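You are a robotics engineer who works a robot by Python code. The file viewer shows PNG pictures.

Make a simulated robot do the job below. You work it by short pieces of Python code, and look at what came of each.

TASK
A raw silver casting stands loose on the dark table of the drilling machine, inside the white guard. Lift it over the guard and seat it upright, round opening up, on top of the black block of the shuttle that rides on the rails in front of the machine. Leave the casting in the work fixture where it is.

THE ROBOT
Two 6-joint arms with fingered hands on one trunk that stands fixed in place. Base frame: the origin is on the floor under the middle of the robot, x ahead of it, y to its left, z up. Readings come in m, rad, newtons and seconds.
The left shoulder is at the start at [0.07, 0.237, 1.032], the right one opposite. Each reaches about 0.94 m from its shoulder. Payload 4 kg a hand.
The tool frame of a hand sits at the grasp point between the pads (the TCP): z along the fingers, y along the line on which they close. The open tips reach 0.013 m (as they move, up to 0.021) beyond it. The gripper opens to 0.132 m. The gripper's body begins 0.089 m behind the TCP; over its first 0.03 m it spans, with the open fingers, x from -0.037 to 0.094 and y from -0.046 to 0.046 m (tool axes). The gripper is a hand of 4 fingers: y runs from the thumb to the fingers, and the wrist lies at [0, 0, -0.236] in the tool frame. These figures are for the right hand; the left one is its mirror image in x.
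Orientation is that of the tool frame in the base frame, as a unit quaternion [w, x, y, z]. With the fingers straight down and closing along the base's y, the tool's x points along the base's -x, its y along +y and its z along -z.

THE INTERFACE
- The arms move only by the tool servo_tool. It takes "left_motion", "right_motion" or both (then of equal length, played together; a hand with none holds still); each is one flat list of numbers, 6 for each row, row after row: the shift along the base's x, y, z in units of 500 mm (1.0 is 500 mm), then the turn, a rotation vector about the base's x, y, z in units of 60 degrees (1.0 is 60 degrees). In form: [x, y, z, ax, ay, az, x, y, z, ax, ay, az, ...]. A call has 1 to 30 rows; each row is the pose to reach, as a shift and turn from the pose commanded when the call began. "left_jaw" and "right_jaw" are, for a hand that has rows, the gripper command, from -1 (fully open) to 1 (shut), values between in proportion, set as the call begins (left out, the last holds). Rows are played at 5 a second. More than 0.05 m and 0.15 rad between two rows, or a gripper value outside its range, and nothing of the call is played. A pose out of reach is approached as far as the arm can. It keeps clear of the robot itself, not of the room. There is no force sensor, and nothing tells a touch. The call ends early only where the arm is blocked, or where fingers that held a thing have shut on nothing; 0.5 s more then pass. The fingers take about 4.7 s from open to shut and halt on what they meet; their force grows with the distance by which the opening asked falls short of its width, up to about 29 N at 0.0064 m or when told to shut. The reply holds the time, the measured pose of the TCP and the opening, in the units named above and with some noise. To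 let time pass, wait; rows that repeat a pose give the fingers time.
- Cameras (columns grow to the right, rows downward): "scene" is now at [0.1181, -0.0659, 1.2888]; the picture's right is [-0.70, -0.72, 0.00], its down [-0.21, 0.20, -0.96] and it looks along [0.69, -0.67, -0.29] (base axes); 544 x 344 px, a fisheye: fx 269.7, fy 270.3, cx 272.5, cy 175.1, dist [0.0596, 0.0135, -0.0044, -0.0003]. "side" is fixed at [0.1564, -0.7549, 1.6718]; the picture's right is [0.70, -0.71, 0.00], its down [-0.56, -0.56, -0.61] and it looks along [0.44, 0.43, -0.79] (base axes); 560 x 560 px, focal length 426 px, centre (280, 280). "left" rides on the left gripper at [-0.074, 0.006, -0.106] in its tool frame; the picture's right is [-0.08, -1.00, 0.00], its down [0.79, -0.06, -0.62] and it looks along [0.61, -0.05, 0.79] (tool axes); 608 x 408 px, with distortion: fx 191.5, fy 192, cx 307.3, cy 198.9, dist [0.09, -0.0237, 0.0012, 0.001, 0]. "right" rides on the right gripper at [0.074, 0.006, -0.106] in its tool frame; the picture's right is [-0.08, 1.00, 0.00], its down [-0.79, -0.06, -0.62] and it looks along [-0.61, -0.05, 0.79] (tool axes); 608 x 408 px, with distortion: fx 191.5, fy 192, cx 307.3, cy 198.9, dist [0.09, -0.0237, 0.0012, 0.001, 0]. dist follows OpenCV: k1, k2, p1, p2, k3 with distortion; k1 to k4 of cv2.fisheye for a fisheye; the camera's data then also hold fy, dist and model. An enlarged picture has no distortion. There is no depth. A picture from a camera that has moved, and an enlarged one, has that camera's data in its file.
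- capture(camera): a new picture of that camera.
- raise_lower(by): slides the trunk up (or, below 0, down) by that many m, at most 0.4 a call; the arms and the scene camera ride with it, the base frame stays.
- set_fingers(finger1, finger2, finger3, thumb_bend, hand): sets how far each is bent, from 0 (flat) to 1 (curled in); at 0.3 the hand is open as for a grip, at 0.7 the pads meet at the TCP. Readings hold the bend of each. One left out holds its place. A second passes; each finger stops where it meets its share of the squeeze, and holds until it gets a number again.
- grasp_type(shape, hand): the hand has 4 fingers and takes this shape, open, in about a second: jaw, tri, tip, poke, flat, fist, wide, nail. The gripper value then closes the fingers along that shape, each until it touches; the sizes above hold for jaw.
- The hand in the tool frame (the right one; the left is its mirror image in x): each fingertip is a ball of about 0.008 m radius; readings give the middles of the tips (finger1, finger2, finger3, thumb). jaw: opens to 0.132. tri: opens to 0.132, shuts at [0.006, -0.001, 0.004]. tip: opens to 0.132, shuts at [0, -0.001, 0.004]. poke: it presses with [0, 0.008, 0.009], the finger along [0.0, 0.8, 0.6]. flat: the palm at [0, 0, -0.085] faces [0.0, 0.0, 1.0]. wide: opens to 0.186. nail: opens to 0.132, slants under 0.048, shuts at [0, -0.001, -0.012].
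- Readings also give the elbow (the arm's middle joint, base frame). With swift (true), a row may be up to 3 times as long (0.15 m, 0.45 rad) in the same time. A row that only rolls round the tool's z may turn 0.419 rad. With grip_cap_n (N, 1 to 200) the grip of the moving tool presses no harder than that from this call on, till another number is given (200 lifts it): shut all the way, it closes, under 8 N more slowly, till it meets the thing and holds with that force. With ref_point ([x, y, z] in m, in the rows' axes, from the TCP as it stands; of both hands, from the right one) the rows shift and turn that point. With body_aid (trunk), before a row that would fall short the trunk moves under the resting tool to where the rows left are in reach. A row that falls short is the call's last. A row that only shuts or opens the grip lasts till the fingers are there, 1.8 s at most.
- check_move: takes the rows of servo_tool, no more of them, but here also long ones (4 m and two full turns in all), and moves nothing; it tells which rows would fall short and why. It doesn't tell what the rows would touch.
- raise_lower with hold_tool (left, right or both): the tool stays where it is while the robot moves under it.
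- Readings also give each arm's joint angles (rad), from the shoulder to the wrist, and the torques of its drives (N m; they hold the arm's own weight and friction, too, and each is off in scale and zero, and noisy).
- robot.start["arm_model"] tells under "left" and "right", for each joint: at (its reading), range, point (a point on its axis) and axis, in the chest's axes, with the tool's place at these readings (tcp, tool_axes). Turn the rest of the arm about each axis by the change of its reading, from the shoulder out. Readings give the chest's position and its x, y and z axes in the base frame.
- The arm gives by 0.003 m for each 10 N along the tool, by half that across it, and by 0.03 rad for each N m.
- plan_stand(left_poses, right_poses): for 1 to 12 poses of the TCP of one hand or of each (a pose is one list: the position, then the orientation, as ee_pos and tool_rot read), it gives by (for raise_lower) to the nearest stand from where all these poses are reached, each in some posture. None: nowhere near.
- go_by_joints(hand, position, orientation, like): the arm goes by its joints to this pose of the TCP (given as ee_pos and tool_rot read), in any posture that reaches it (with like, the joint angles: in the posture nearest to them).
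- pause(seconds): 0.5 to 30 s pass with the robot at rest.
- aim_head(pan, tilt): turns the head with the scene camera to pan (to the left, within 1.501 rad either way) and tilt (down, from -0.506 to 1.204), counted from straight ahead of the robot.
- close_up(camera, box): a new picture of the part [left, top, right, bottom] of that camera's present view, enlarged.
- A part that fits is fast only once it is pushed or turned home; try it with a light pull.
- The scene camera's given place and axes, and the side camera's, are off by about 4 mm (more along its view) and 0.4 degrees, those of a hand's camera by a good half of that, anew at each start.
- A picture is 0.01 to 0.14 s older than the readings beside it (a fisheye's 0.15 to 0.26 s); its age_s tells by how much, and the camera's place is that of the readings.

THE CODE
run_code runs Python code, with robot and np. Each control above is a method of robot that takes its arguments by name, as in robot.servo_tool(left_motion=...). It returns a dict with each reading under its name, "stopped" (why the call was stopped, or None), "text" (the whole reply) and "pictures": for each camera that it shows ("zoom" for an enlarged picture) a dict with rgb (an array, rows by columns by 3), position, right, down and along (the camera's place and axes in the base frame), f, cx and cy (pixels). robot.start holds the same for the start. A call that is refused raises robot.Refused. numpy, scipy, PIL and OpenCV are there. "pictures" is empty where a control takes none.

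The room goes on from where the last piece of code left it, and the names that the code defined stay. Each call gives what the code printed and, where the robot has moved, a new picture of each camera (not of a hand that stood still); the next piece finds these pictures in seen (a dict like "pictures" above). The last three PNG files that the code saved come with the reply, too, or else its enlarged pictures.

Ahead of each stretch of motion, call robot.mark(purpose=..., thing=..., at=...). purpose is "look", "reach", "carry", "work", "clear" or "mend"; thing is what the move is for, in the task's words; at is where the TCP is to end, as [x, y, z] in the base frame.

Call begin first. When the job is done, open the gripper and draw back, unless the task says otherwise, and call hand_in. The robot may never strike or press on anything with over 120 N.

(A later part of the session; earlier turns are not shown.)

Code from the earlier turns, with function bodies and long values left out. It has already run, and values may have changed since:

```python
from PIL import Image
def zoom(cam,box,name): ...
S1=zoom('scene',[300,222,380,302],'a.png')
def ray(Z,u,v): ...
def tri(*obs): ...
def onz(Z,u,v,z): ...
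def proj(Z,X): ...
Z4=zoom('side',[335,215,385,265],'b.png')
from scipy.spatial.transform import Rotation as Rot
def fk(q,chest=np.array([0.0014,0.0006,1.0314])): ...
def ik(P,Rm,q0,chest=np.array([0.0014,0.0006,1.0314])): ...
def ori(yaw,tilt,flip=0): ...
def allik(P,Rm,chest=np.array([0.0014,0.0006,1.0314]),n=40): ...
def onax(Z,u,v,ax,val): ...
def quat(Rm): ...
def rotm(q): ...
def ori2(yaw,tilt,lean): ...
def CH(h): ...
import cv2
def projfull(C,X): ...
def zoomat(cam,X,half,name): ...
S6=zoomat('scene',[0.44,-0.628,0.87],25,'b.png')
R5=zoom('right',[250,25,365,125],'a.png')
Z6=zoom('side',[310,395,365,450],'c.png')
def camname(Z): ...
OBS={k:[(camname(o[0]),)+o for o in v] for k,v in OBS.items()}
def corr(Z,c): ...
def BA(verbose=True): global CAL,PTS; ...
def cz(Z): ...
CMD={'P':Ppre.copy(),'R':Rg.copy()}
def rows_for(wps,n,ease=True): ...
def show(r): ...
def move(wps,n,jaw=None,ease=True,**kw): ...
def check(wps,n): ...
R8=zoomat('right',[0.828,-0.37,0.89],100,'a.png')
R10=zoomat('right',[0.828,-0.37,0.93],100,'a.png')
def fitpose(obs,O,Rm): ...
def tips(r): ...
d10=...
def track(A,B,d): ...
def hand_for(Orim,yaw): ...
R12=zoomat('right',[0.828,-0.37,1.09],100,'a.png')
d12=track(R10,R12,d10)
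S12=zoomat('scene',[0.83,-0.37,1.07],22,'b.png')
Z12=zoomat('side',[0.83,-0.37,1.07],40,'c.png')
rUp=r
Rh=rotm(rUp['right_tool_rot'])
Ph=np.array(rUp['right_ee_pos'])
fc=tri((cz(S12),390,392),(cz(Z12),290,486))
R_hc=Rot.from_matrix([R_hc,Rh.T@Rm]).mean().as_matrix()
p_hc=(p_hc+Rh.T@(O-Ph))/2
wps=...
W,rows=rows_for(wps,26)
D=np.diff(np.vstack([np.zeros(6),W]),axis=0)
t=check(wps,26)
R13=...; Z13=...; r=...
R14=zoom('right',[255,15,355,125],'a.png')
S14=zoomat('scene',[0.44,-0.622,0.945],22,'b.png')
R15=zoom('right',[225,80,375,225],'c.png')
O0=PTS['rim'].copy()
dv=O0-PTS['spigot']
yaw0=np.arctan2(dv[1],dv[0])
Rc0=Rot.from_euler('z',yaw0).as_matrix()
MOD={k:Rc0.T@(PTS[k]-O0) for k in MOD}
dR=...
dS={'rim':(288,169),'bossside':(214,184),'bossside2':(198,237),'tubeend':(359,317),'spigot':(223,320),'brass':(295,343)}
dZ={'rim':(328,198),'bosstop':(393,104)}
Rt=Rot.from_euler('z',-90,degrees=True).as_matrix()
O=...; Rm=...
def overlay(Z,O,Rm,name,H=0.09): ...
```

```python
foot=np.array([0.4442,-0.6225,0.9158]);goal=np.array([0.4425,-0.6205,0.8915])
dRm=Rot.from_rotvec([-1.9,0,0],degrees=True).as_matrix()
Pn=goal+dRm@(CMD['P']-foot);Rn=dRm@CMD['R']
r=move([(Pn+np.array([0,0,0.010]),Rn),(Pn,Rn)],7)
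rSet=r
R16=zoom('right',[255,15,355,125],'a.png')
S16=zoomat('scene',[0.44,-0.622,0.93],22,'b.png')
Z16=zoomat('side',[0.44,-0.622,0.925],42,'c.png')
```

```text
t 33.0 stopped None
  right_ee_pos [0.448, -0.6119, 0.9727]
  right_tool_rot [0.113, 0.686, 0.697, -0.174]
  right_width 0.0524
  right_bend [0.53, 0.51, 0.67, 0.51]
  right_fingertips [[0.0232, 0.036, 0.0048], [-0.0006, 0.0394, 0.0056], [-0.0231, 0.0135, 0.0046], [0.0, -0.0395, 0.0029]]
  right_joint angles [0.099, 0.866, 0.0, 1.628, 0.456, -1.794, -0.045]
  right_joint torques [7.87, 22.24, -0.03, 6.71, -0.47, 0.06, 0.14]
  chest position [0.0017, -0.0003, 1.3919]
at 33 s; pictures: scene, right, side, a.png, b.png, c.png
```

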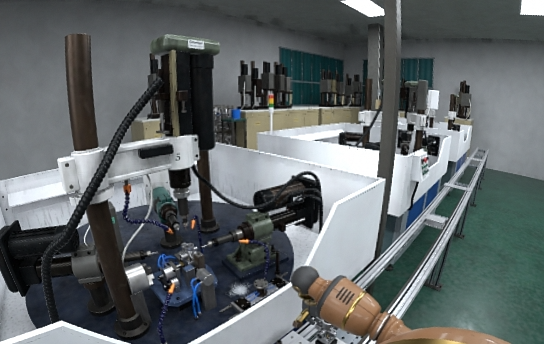

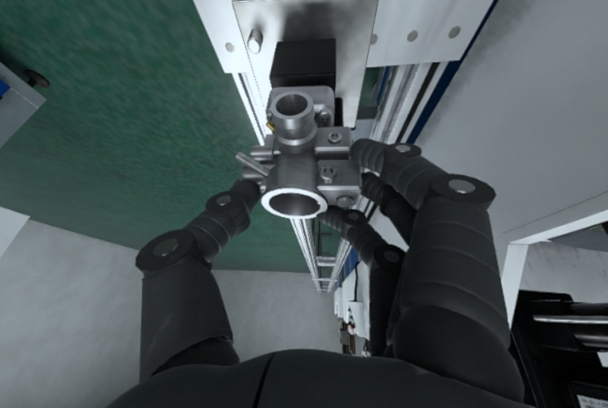

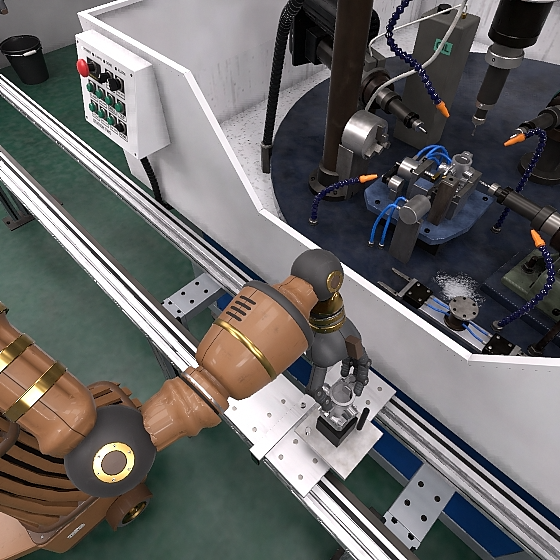

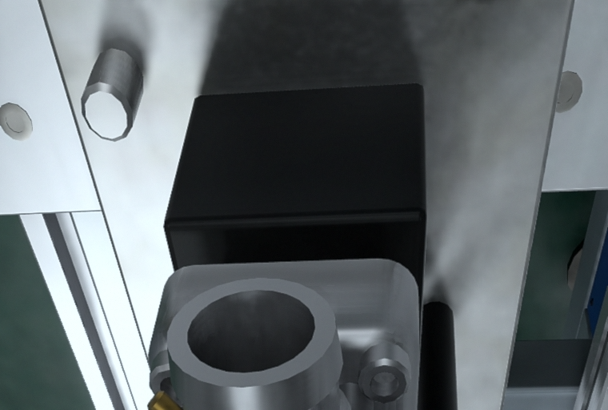

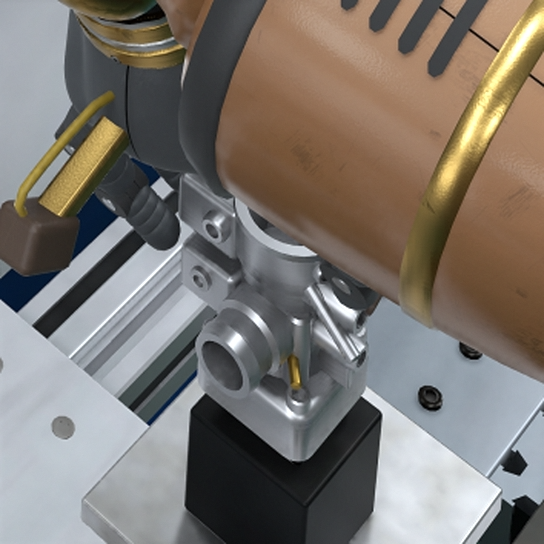

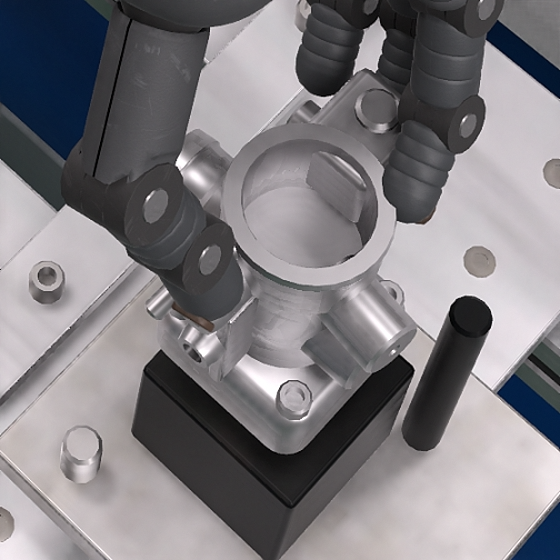

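```python
print('err before',np.array(rSet['right_ee_pos'])-CMD['P'])
r=move([(CMD['P']+np.array([0,0,-0.003]),CMD['R'])],2,ease=False)
print('err',np.array(r['right_ee_pos'])-CMD['P'],Rot.from_matrix(rotm(r['right_tool_rot'])@CMD['R'].T).as_rotvec(degrees=True))
R17=zoom('right',[255,15,355,125],'a.png')
S17=zoomat('scene',[0.44,-0.622,0.93],22,'b.png')
Z17=zoomat('side',[0.44,-0.622,0.925],42,'c.png')
print('hand cam');track(R16,R17,{'screwR':(385,380),'cornerL':(180,272),'blockcorner':(167,224),'pin':(106,115)})
print('scene');track(S16,S17,{'spigot':(223,366),'bossside':(212,226),'foot':(299,398),'blockcorner':(190,411),'hole':(63,428)})
```

```text
err before [ 0.     -0.0002 -0.0009]
t 33.8 stopped None
  right_ee_pos [0.4483, -0.6131, 0.9706]
  right_tool_rot [0.113, 0.686, 0.697, -0.174]
  right_width 0.0524
  right_bend [0.53, 0.51, 0.67, 0.51]
  right_fingertips [[0.0232, 0.036, 0.0048], [-0.0006, 0.0394, 0.0056], [-0.0231, 0.0135, 0.0046], [0.0, -0.0395, 0.0029]]
  right_joint angles [0.101, 0.86, 0.0, 1.625, 0.449, -1.791, -0.049]
  right_joint torques [7.77, 20.98, 0.0, 7.16, -0.54, -0.03, 0.05]
  chest position [0.0006, -0.0007, 1.3909]
err [ 0.0003 -0.0014  0.    ] [ 0.3511  0.1399 -0.0409]
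hand cam
screwR -0.2 0.0 1.0
cornerL -3.4 4.6 0.95
blockcorner -3.8 4.6 1.0
pin -3.8 3.6 1.0
scene
spigot -1.6 2.2 0.91
bossside -0.4 3.6 1.0
foot -0.6 3.6 0.99
blockcorner -2.4 0.6 1.0
hole -2.4 0.4 1.0
at 34 s; pictures: scene, side, a.png, b.png, c.png
```

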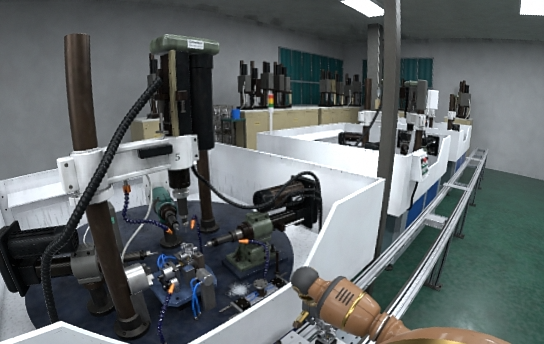

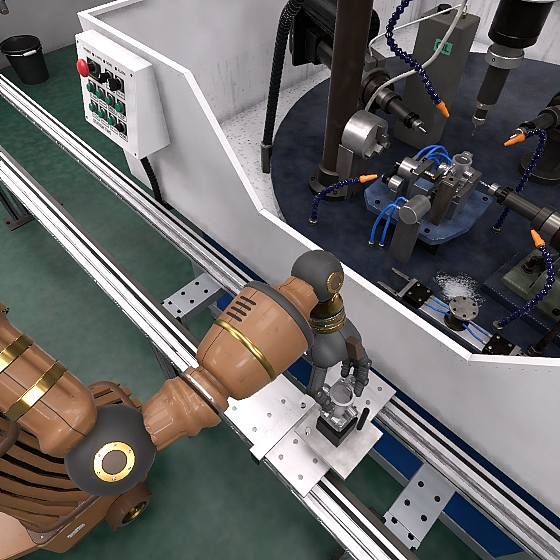

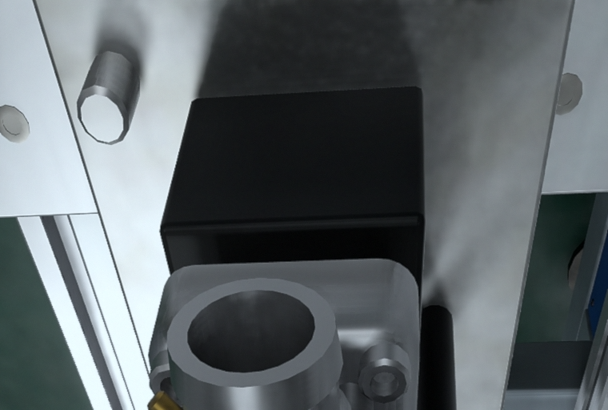

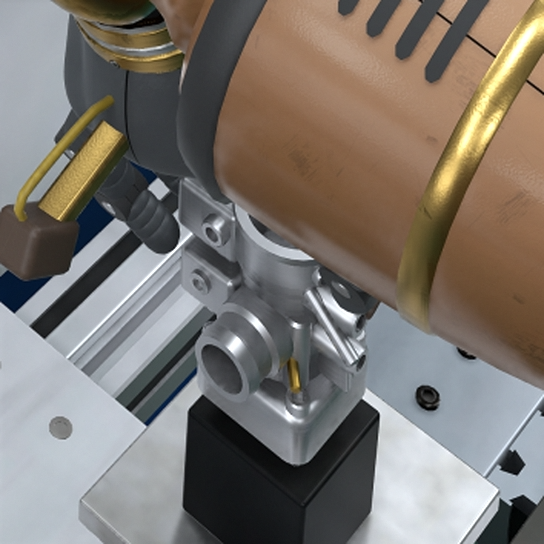

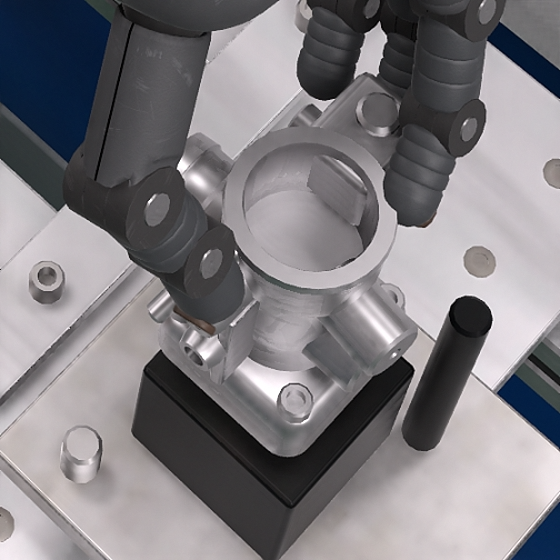

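```python
r17=r
r=move([(CMD['P']+np.array([0,0,-0.003]),CMD['R'])],2,ease=False)
print('err',np.array(r['right_ee_pos'])-CMD['P'],Rot.from_matrix(rotm(r['right_tool_rot'])@CMD['R'].T).as_rotvec(degrees=True))
R18=zoom('right',[255,15,355,125],'a.png')
S18=zoomat('scene',[0.44,-0.622,0.93],22,'b.png')
Z18=zoomat('side',[0.44,-0.622,0.925],42,'c.png')
print('hand cam');track(R17,R18,{'screwR':(385,380),'blockcorner':(163,228),'pin':(102,119)})
print('scene');track(S17,S18,{'bossside':(212,229),'foot':(299,401),'blockcorner':(188,411),'hole':(61,428)})
print('side16-17');track(Z16,Z17,{'screw':(292,397),'bosstop':(376,109),'boss':(399,345)})
print('side17-18');track(Z17,Z18,{'screw':(293,401),'bosstop':(377,113),'boss':(400,349)})
```

```text
t 34.6 stopped None
  right_ee_pos [0.4487, -0.6122, 0.9679]
  right_tool_rot [0.113, 0.686, 0.697, -0.174]
  right_width 0.0524
  right_bend [0.53, 0.51, 0.67, 0.51]
  right_fingertips [[0.0232, 0.036, 0.0048], [-0.0006, 0.0394, 0.0056], [-0.0231, 0.0135, 0.0046], [0.0, -0.0395, 0.0029]]
  right_joint angles [0.101, 0.852, 0.0, 1.618, 0.438, -1.787, -0.052]
  right_joint torques [7.84, 21.17, -0.29, 7.13, -0.63, 0.05, 0.13]
  chest position [0.0003, -0.0008, 1.3909]
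err [ 0.0007 -0.0005  0.0003] [ 0.3511  0.1399 -0.0409]
hand cam
screwR -0.2 0.0 1.0
blockcorner -3.4 11.4 1.0
pin -3.6 9.8 1.0
scene
bossside -2.8 4.4 0.99
foot -2.8 4.2 0.99
blockcorner 0.4 0.4 0.98
hole 0.4 -0.2 1.0
side16-17
screw 1.0 3.0 0.97
bosstop 0.8 3.6 0.95
boss 1.8 2.2 0.97
side17-18
screw -2.0 1.2 0.96
bosstop -2.2 2.2 0.98
boss -0.8 -0.4 0.96
at 35 s; pictures: scene, side, a.png, b.png, c.png
```

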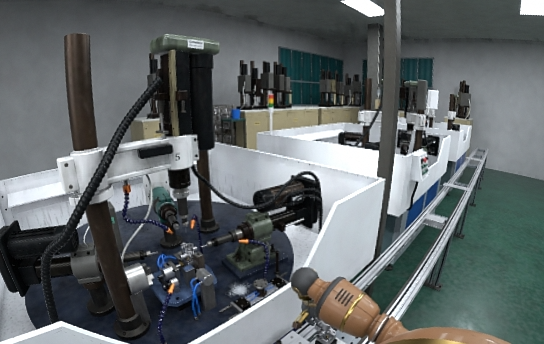

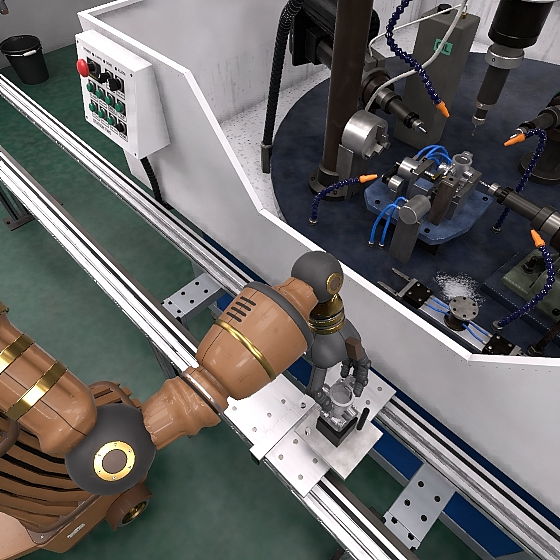

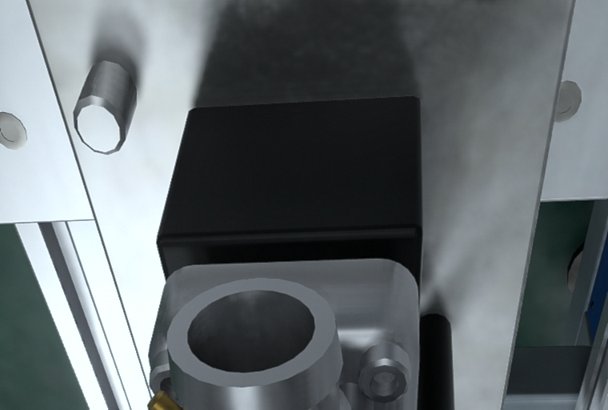

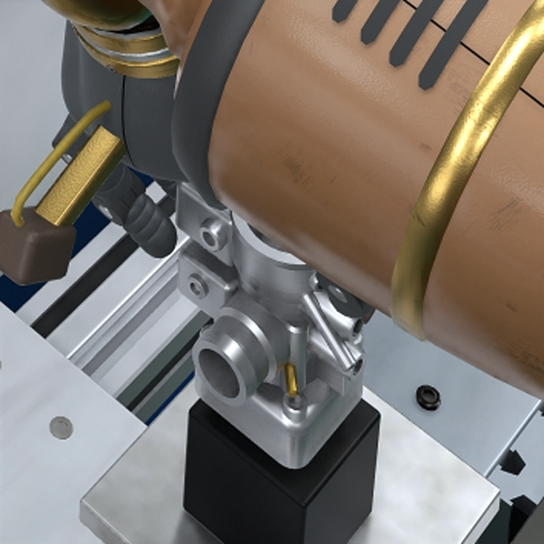

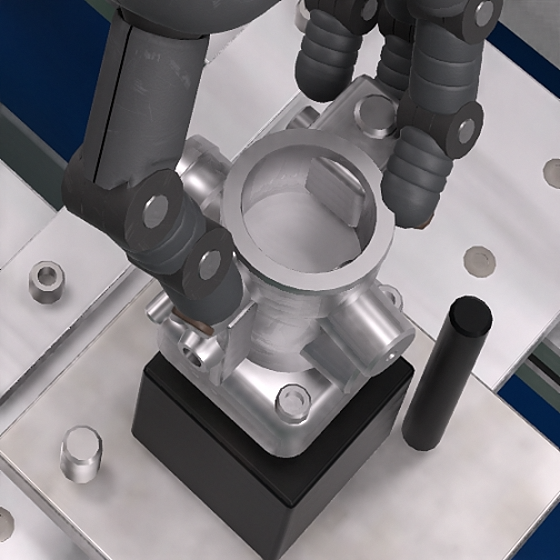

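```python
r18=r
R19=zoom('right',[225,80,375,225],'a.png')
dS2={'bossside':(209,234),'bossside2':(195,286),'tubeend':(357,366),'spigot':(219,373),'brass':(293,394)}
dZ2={'rim':(302,207),'bosstop':(375,115)}
for obs in ([(cz(R19),dR,0.0003)],[(cz(S18),dS2,0.0007),(cz(Z18),dZ2,0.0007)],[(cz(R19),dR,0.0003),(cz(S18),dS2,0.0007),(cz(Z18),dZ2,0.0007)]):
    O,Rm=fitpose(obs,np.array([0.44,-0.622,0.98]),Rt);print(O,Rot.from_matrix(Rm@Rt.T).as_rotvec(degrees=True),'foot',O+Rm@[0,0,-0.09])
print('low pad',tri((cz(Z6),303,352),(cz(S6),346,255),(cz(S1),295,192)))
for uv in((247,307),(303,352),(420,225),(369,178)): print(onz(cz(Z6),*uv,0.885))
# foot's front bottom edge, from two hand-camera views while it stood on the table
def plane(W,a,b):
    p,d1=ray(W,*a);_,d2=ray(W,*b);n=np.cross(d1,d2);return p,n/np.linalg.norm(n)
A=[];b=[]
for W,a_,b_ in((cz(R8),(250,21),(345,15)),(cz(R5),(225,50),(342,41)),(cz(Z4),(125,466),(255,539))):
    p,n=plane(W,a_,b_);nl=Rc0.T@n;A.append([nl[0],nl[2]]);b.append(n@(p-O0))
print('front bottom edge X,Z',np.linalg.lstsq(np.array(A),np.array(b),rcond=None)[:2])
overlay(R18,O,Rm,'a.png',0.089);overlay(S18,O,Rm,'b.png',0.089);overlay(Z18,O,Rm,'c.png',0.089)
```

```text
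rms 0.539125132087344
[ 0.4415 -0.6216  0.9755] [ 0.8753  0.6009 -1.1224] foot [ 0.4405 -0.6202  0.8855]
rms 0.8124906748089872
[ 0.4411 -0.6195  0.9817] [ 4.1307  0.6858 -0.3794] foot [ 0.44   -0.6131  0.892 ]
rms 1.8134238114122194
[ 0.4419 -0.6193  0.9776] [-0.0871 -0.1792 -0.1267] foot [ 0.4422 -0.6195  0.8876]
low pad (array([ 0.4256, -0.6428,  0.8827]), [0.0007, 0.0004, 0.0009])
[ 0.4247 -0.6304  0.885 ]
[ 0.4256 -0.6429  0.885 ]
[ 0.4586 -0.6431  0.885 ]
[ 0.4589 -0.6308  0.885 ]
front bottom edge X,Z (array([-0.0253, -0.0881]), array([0.]))
at 35 s; pictures: a.png, b.png, c.png
```

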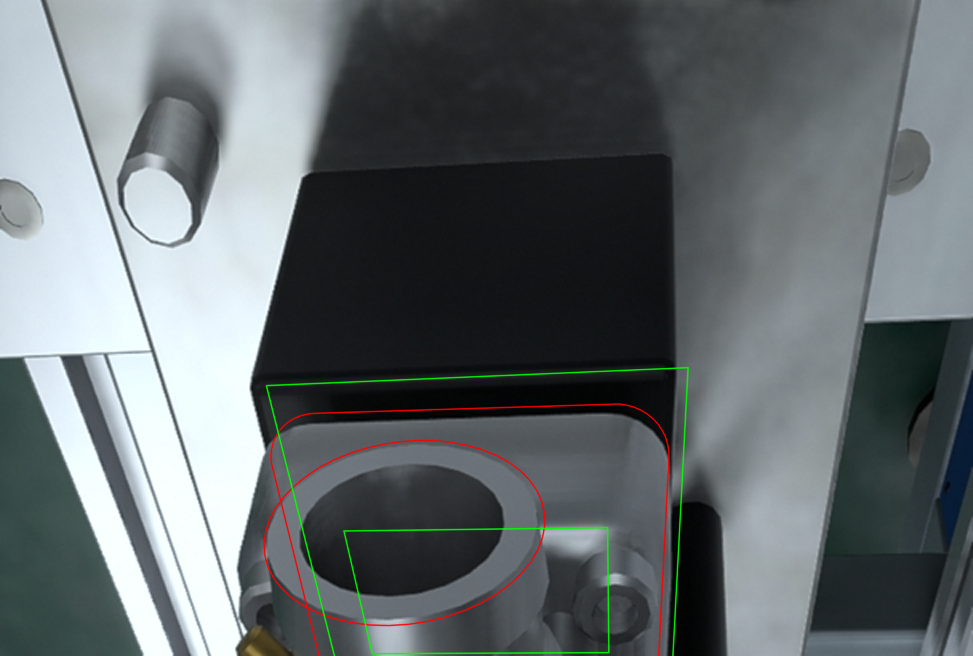

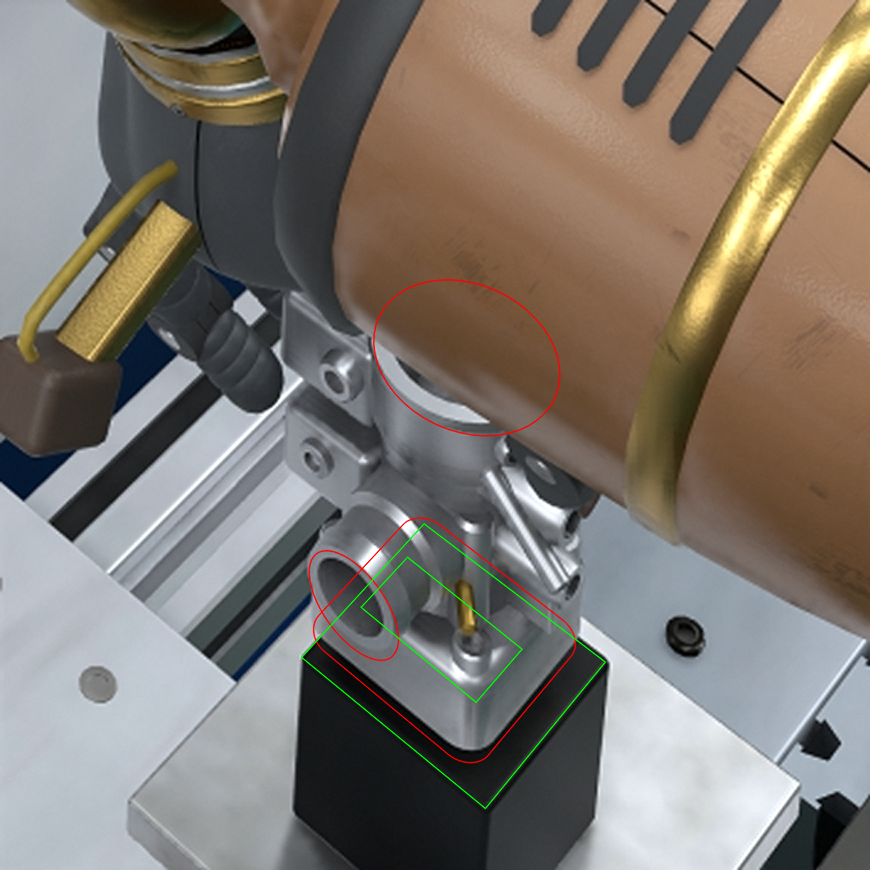

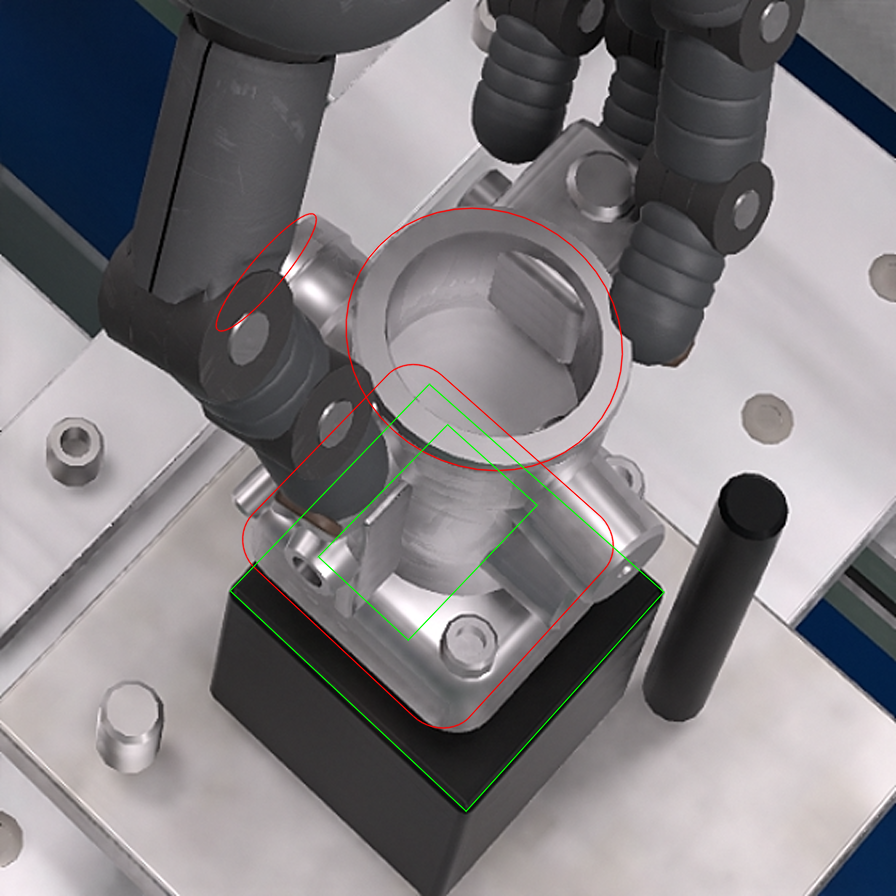

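```python
R20=zoom('right',[255,15,355,125],'a.png');R21=zoom('right',[225,80,375,225],'a.png')
Z20=zoom('side',[310,380,370,440],'b.png')
S20=zoomat('scene',[0.44,-0.622,0.90],22,'c.png')
print(R16['position'],R17['position'],R18['position'],R20['position'])
def enh(Z,name,box=None,k=2,g=0.6):
    im=Z['rgb'] if box is None else Z['rgb'][box[1]:box[3],box[0]:box[2]]
    im=(255*(im/255.)**g).astype(np.uint8);Image.fromarray(cv2.resize(im,None,fx=k,fy=k,interpolation=cv2.INTER_CUBIC)).save(name)
enh(R20,'a.png');enh(Z20,'b.png');enh(S20,'c.png',[140,140,440,540],3)
```

```text
[ 0.4612 -0.5042  1.0398] [ 0.4614 -0.5039  1.0378] [ 0.4612 -0.5027  1.0346] [ 0.4612 -0.5027  1.0346]
at 35 s; pictures: a.png, b.png, c.png
```

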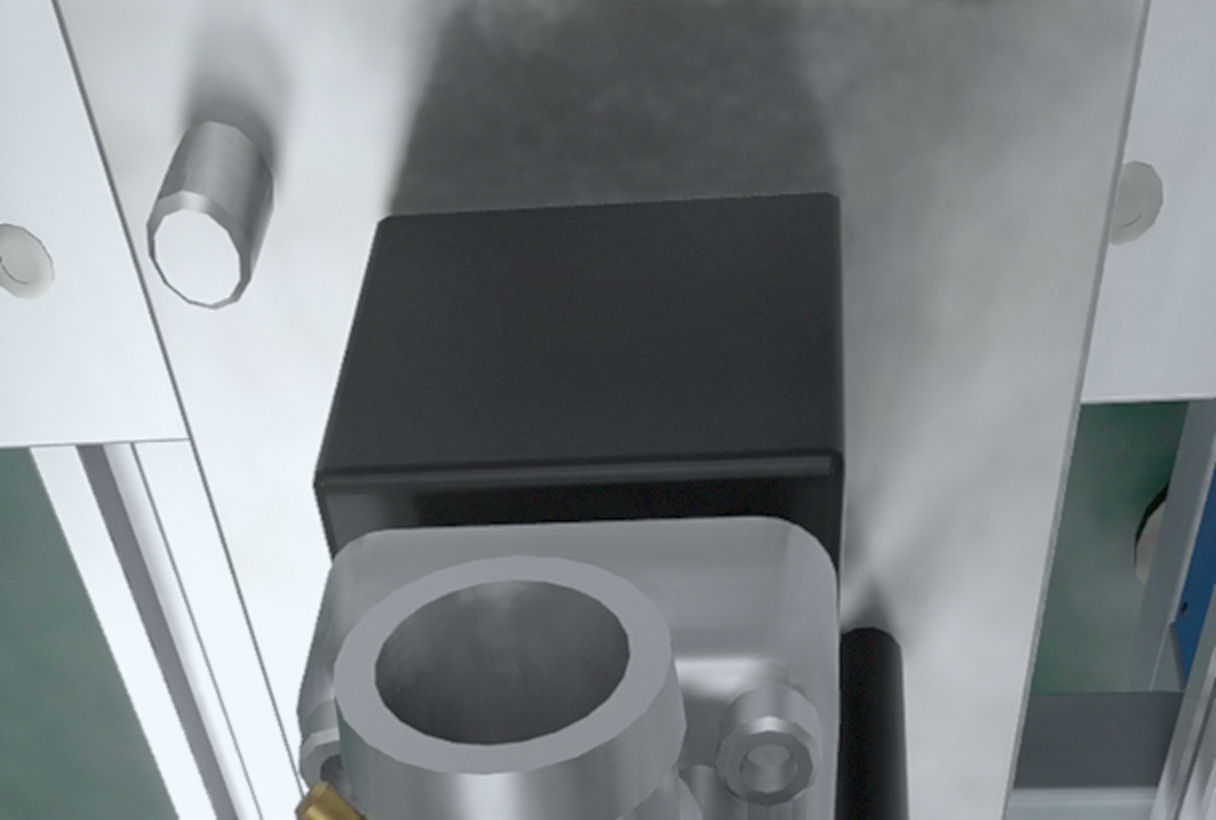

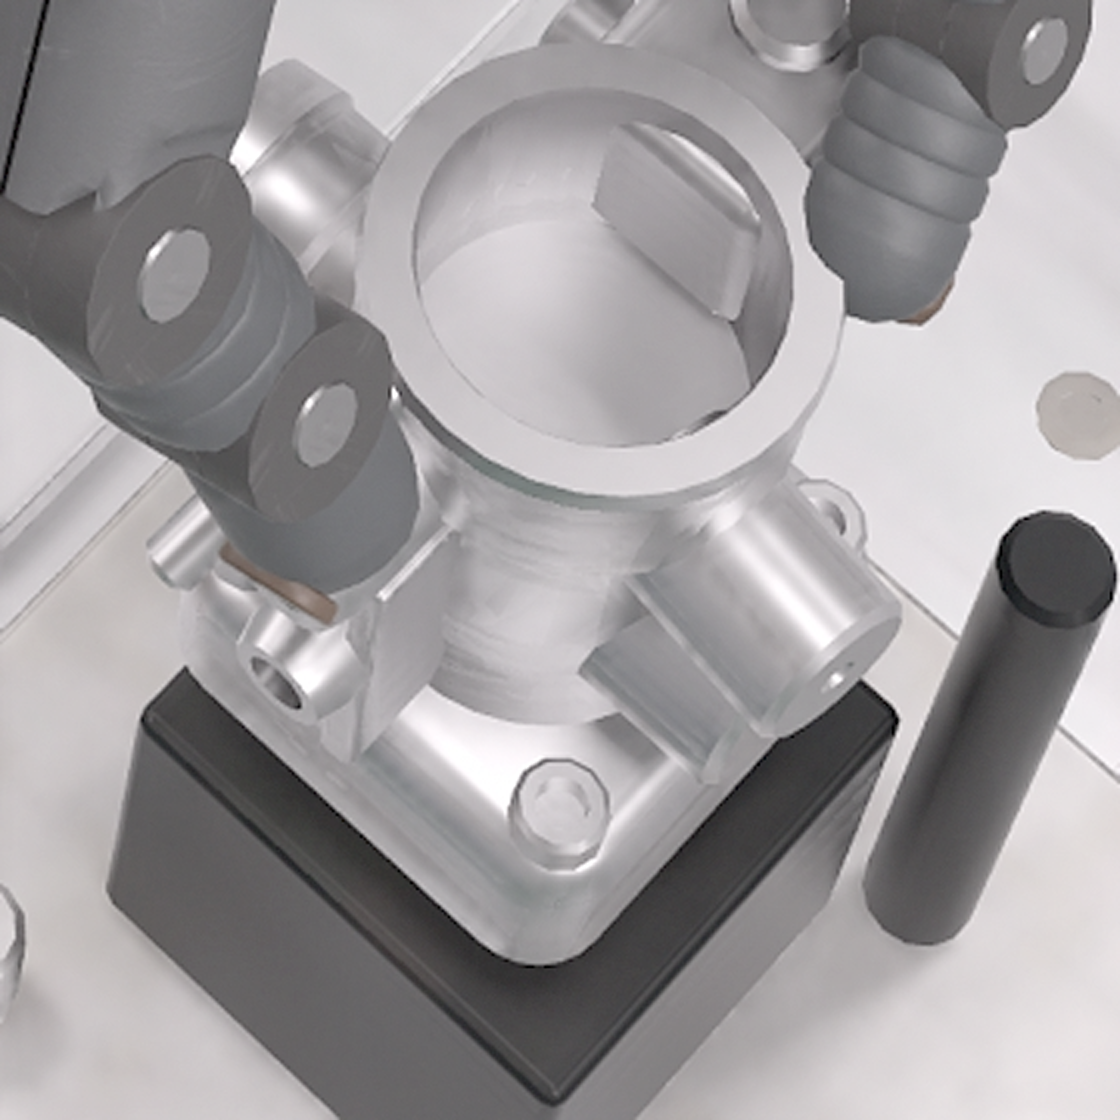

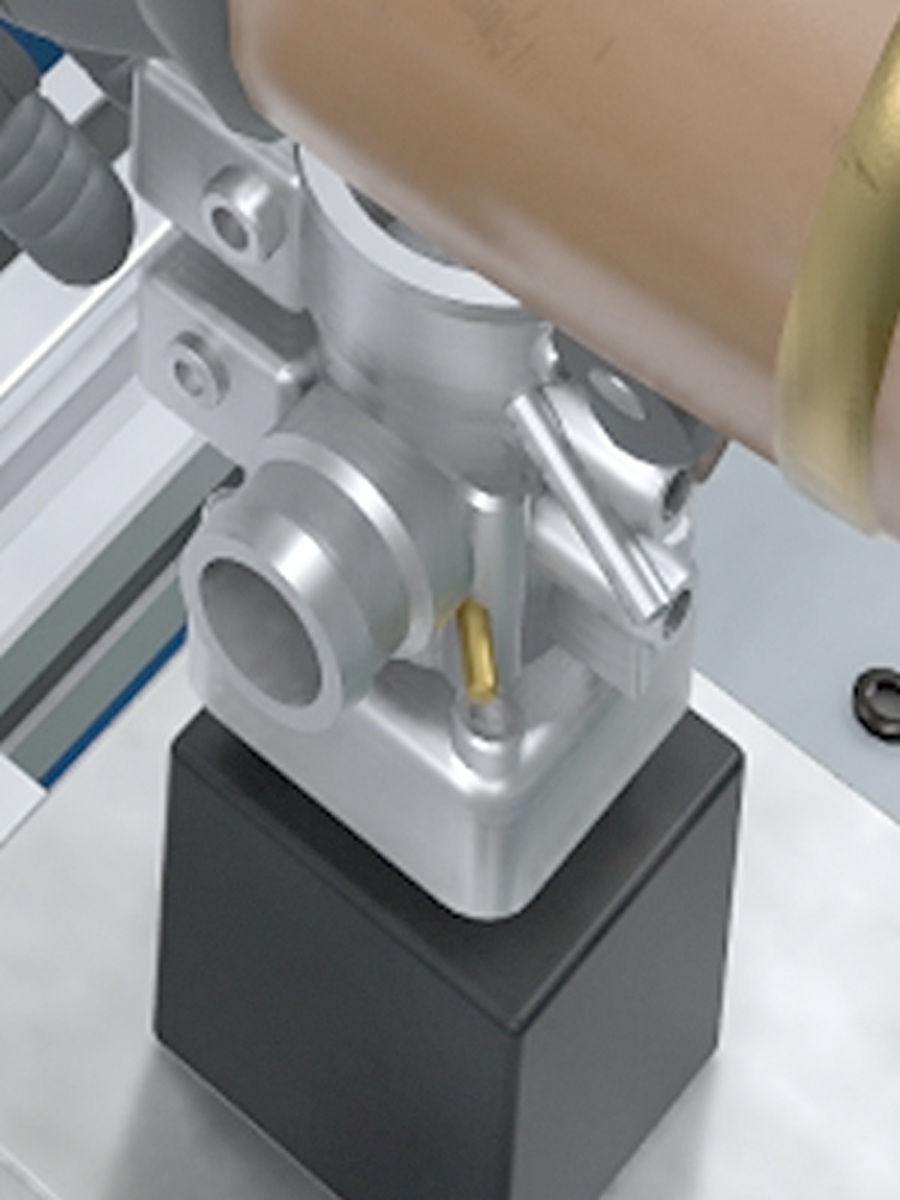

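```python
zb=0.8755
def e(W,pts,z,ax,k,off=(0,0)): return np.mean([ (lambda p,d:(p+d*(z-p[2])/d[2])[ax])(*ray(W,u/k+off[0],v/k+off[1])) for u,v in pts])
Wr,Wz,Ws=cz(R20),cz(Z20),cz(S20)
print('block width',e(Wr,[(844,470),(841,620)],zb,0,2)-e(Wr,[(315,490),(331,560)],zb,0,2))
for z in (0.882,0.885,0.888,0.891,0.894):
    i_px=e(Wr,[(844,470),(841,620)],zb,0,2)-e(Wr,[(836,590),(838,640)],z,0,2)
    i_mx_r=e(Wr,[(327,580)],z,0,2)-e(Wr,[(315,490),(331,560)],zb,0,2)
    i_py_r=e(Wr,[(325,478),(835,460)],zb,1,2)-e(Wr,[(400,530),(750,517)],z,1,2)
    i_mx_z=e(Wz,[(200,683),(490,947)],z,0,2)-e(Wz,[(150,728),(545,1093)],zb,0,2)
    i_my_z=e(Wz,[(590,940),(770,742)],z,1,2)-e(Wz,[(565,1093),(893,735)],zb,1,2)
    i_py_s=e(Ws,[(178,752),(508,1026)],zb,1,3,(140,140))-e(Ws,[(215,718),(450,903)],z,1,3,(140,140))
    i_mx_s=e(Ws,[(525,903),(685,715)],z,0,3,(140,140))-e(Ws,[(522,1026),(740,770)],zb,0,3,(140,140))
    print(z,'insets mm: +x %.1f  -x hand %.1f side %.1f scene %.1f | +y hand %.1f scene %.1f  -y %.1f'%tuple(1000*np.array([i_px,i_mx_r,i_mx_z,i_mx_s,i_py_r,i_py_s,i_my_z])))
```

```text
block width 0.055279846292917656
0.882 insets mm: +x 0.5  -x hand 1.0 side 4.9 scene 6.6 | +y hand 1.6 scene 3.5  -y 7.2
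0.885 insets mm: +x 0.6  -x hand 1.9 side 3.9 scene 5.4 | +y hand -0.2 scene 1.4  -y 6.8
0.888 insets mm: +x 0.7  -x hand 2.9 side 2.9 scene 4.2 | +y hand -2.1 scene -0.8  -y 6.4
0.891 insets mm: +x 0.8  -x hand 3.8 side 1.9 scene 3.0 | +y hand -4.0 scene -2.9  -y 6.0
0.894 insets mm: +x 0.9  -x hand 4.8 side 1.0 scene 1.9 | +y hand -5.9 scene -5.0  -y 5.6
at 35 s; pictures: none, as the robot has not moved
```

```python
robot.mark(purpose='carry',thing='raw silver casting',at=[0.447,-0.616,0.955])
P=CMD['P'].copy();Rn=CMD['R']
r=move([(P+np.array([-0.001,-0.0036,-0.0015]),Rn),(P+np.array([-0.001,-0.0038,-0.006]),Rn)],4,ease=False)
print('err',np.array(r['right_ee_pos'])-CMD['P'],Rot.from_matrix(rotm(r['right_tool_rot'])@CMD['R'].T).as_rotvec(degrees=True))
R22=zoom('right',[255,15,355,125],'a.png')
Z22=zoom('side',[310,380,370,440],'b.png')
S22=zoomat('scene',[0.44,-0.622,0.90],22,'c.png')
track(R20,R22,{'screwR':(385,380),'pin':(99,129)})
```

```text
t 36.0 stopped None
  right_ee_pos [0.4475, -0.6149, 0.963]
  right_tool_rot [0.113, 0.686, 0.697, -0.174]
  right_width 0.0524
  right_bend [0.53, 0.51, 0.67, 0.51]
  right_fingertips [[0.0232, 0.036, 0.0048], [-0.0006, 0.0394, 0.0056], [-0.0231, 0.0135, 0.0046], [0.0, -0.0395, 0.0029]]
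  right_joint angles [0.094, 0.853, 0.0, 1.606, 0.438, -1.768, -0.056]
  right_joint torques [7.73, 20.88, -0.08, 7.37, -0.47, 0.11, 0.15]
  chest position [0.0001, -0.0009, 1.391]
err [0.0005 0.0006 0.0014] [ 0.3511  0.1399 -0.0409]
screwR 0.0 0.0 0.99
pin 0.4 -6.0 0.92
at 36 s; pictures: scene, right, side, a.png, b.png, c.png
```

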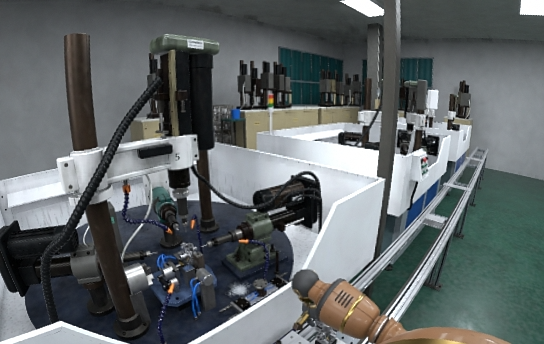

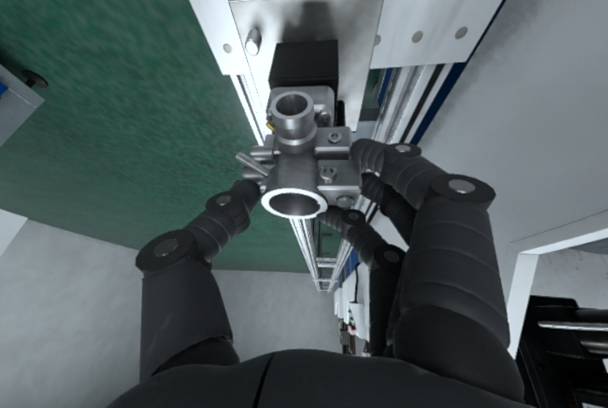

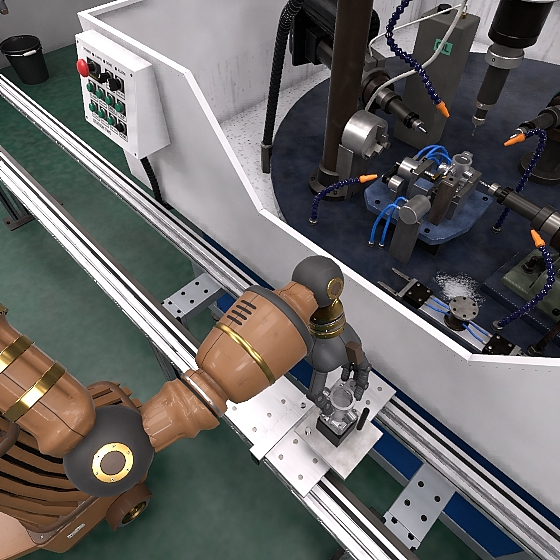

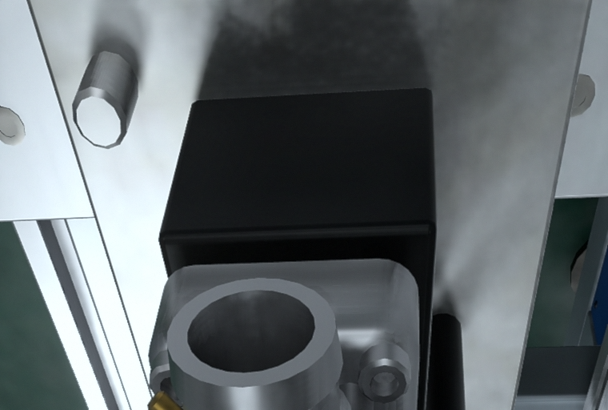

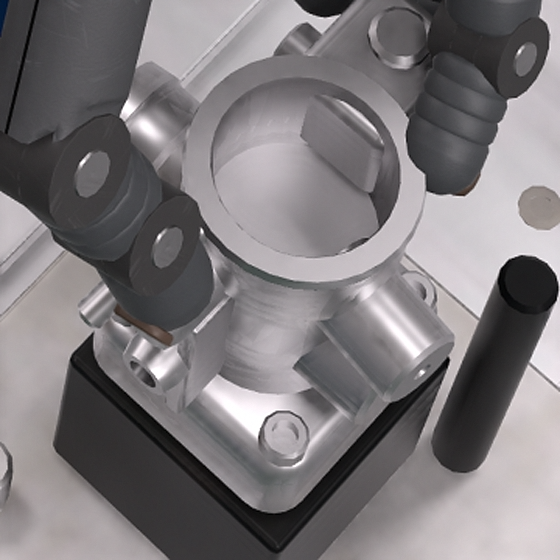

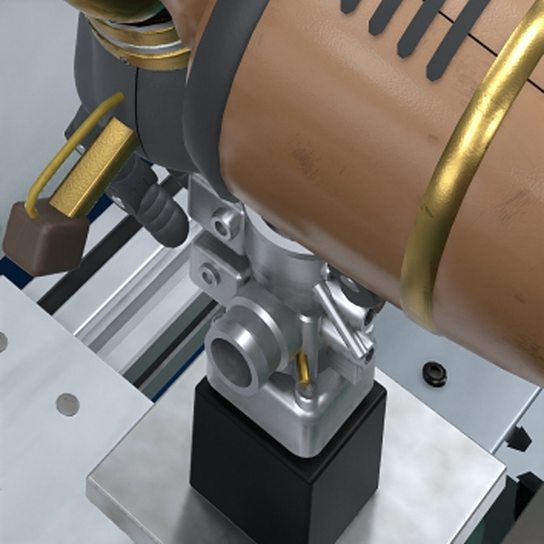

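```python
r22=r
r=move([(CMD['P']+np.array([0.0003,-0.0002,-0.009]),Rn)],5,ease=False)
print('err',np.array(r['right_ee_pos'])-CMD['P'],Rot.from_matrix(rotm(r['right_tool_rot'])@CMD['R'].T).as_rotvec(degrees=True))
R23=zoom('right',[255,15,355,125],'a.png')
Z23=zoom('side',[310,380,370,440],'b.png')
S23=zoomat('scene',[0.44,-0.622,0.90],22,'c.png')
track(R22,R23,{'screwR':(385,380),'pin':(99,123)})
```

```text
t 37.0 stopped None
  right_ee_pos [0.4472, -0.616, 0.9561]
  right_tool_rot [0.115, 0.686, 0.697, -0.174]
  right_width 0.0524
  right_bend [0.53, 0.51, 0.67, 0.51]
  right_fingertips [[0.0232, 0.036, 0.0048], [-0.0006, 0.0394, 0.0056], [-0.0231, 0.0135, 0.0046], [0.0, -0.0395, 0.0029]]
  right_joint angles [0.096, 0.84, 0.0, 1.59, 0.424, -1.754, -0.063]
  right_joint torques [5.35, 17.12, 0.07, 4.81, 0.24, -0.09, 0.16]
  chest position [-0.0001, -0.0009, 1.3931]
err [-0.0001 -0.0003  0.0035] [ 0.1938 -0.0199 -0.0008]
screwR -0.2 -1.2 0.99
pin -12.0 15.4 1.01
at 37 s; pictures: scene, right, side, a.png, b.png, c.png
```

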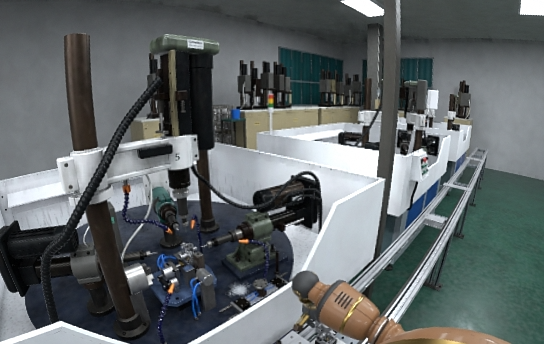

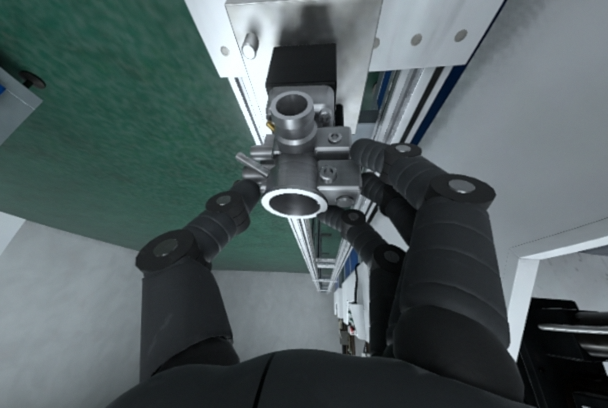

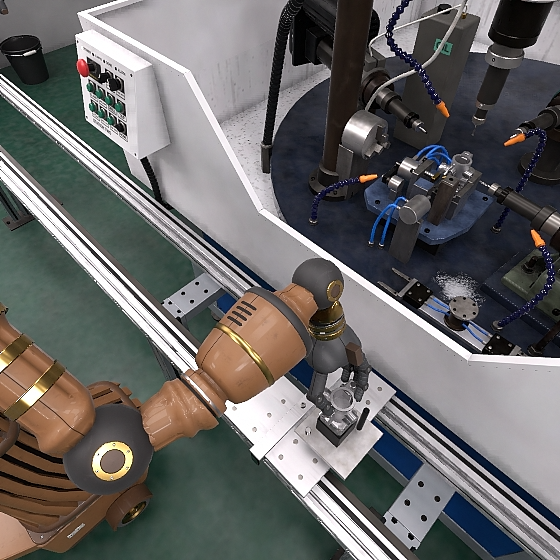

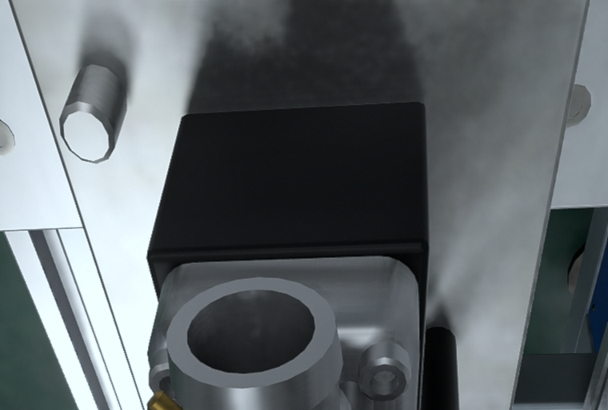

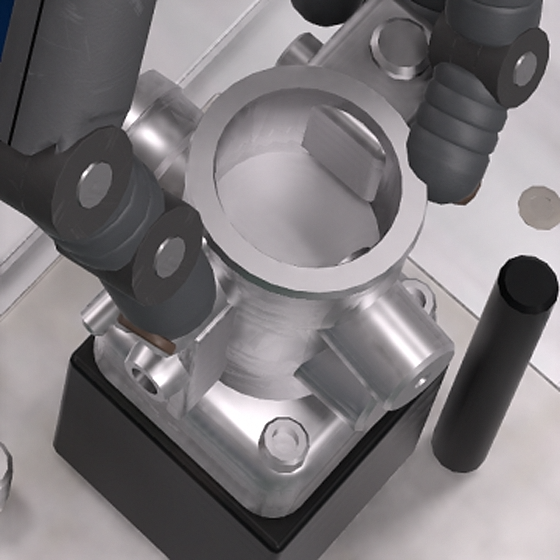

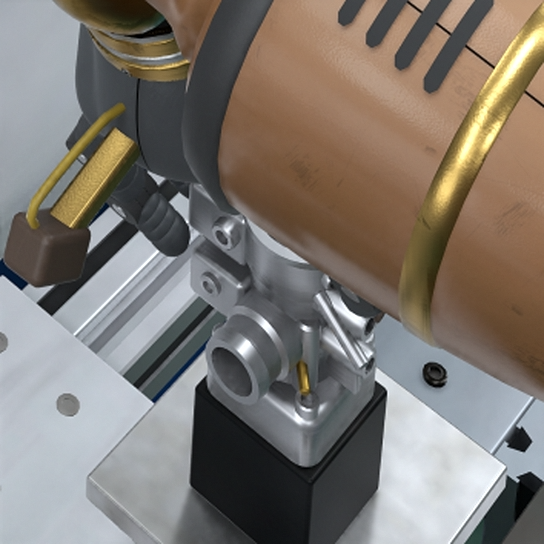

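```python
Pback=CMD['P']+np.array([0.0,0.06,0.15])
robot.mark(purpose='clear',thing='raw silver casting',at=[float(x) for x in Pback])
r=move([(CMD['P']+np.array([0,0,0.003]),Rn)],5,jaw=-1,ease=False)
Z24=zoom('side',[310,380,370,440],'b.png')
track(Z23,Z24,{'screw':(283,441),'bosstop':(400,45),'boss':(422,383)})
Rb=Rot.from_rotvec([-14,0,0],degrees=True).as_matrix()@Rn
wb=[(CMD['P']+np.array([0,0.012,0.05]),Rot.from_rotvec([-2,0,0],degrees=True).as_matrix()@Rn),(Pback,Rb)]
print(ik(Pback,Rb,r['right_joint angles'],CH(.36)));check(wb,8)
```

```text
t 39.0 stopped None
  right_ee_pos [0.4471, -0.615, 0.9557]
  right_tool_rot [0.115, 0.686, 0.697, -0.175]
  right_width 0.1316
  right_bend [0.3, 0.3, 0.3, 0.28]
  right_fingertips [[0.0235, 0.0724, 0.0047], [-0.0002, 0.0732, 0.0051], [-0.0224, 0.0746, 0.0055], [0.0003, -0.0759, 0.0042]]
  right_joint angles [0.093, 0.84, 0.0, 1.595, 0.422, -1.758, -0.061]
  right_joint torques [7.97, 20.56, 0.07, 6.91, -0.34, -0.03, 0.09]
  chest position [0.002, -0.0006, 1.3918]
screw 3.4 -4.8 0.98
bosstop 14.0 11.4 0.2
boss 2.6 -3.2 0.89
(array([ 0.0643,  1.011 ,  0.    ,  2.0409,  0.4473, -2.0071,  0.1285]), np.float64(0.03086976330966975))
right hand would fall short: row 5, 6, 7, 8 (row 5: joint 5 at its end (1 is at the shoulder); short by 0.01 m and 0.017 rad; another posture of the arm reaches the last pose; with body_aid the robot looks for a place from which the rows are in reach)
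right fingertips at the last pose, as now bent (base frame): [[0.519, -0.543, 1.079], [0.521, -0.561, 1.093], [0.522, -0.579, 1.107], [0.371, -0.557, 1.106]]
at 39 s; pictures: scene, right, side, b.png
```

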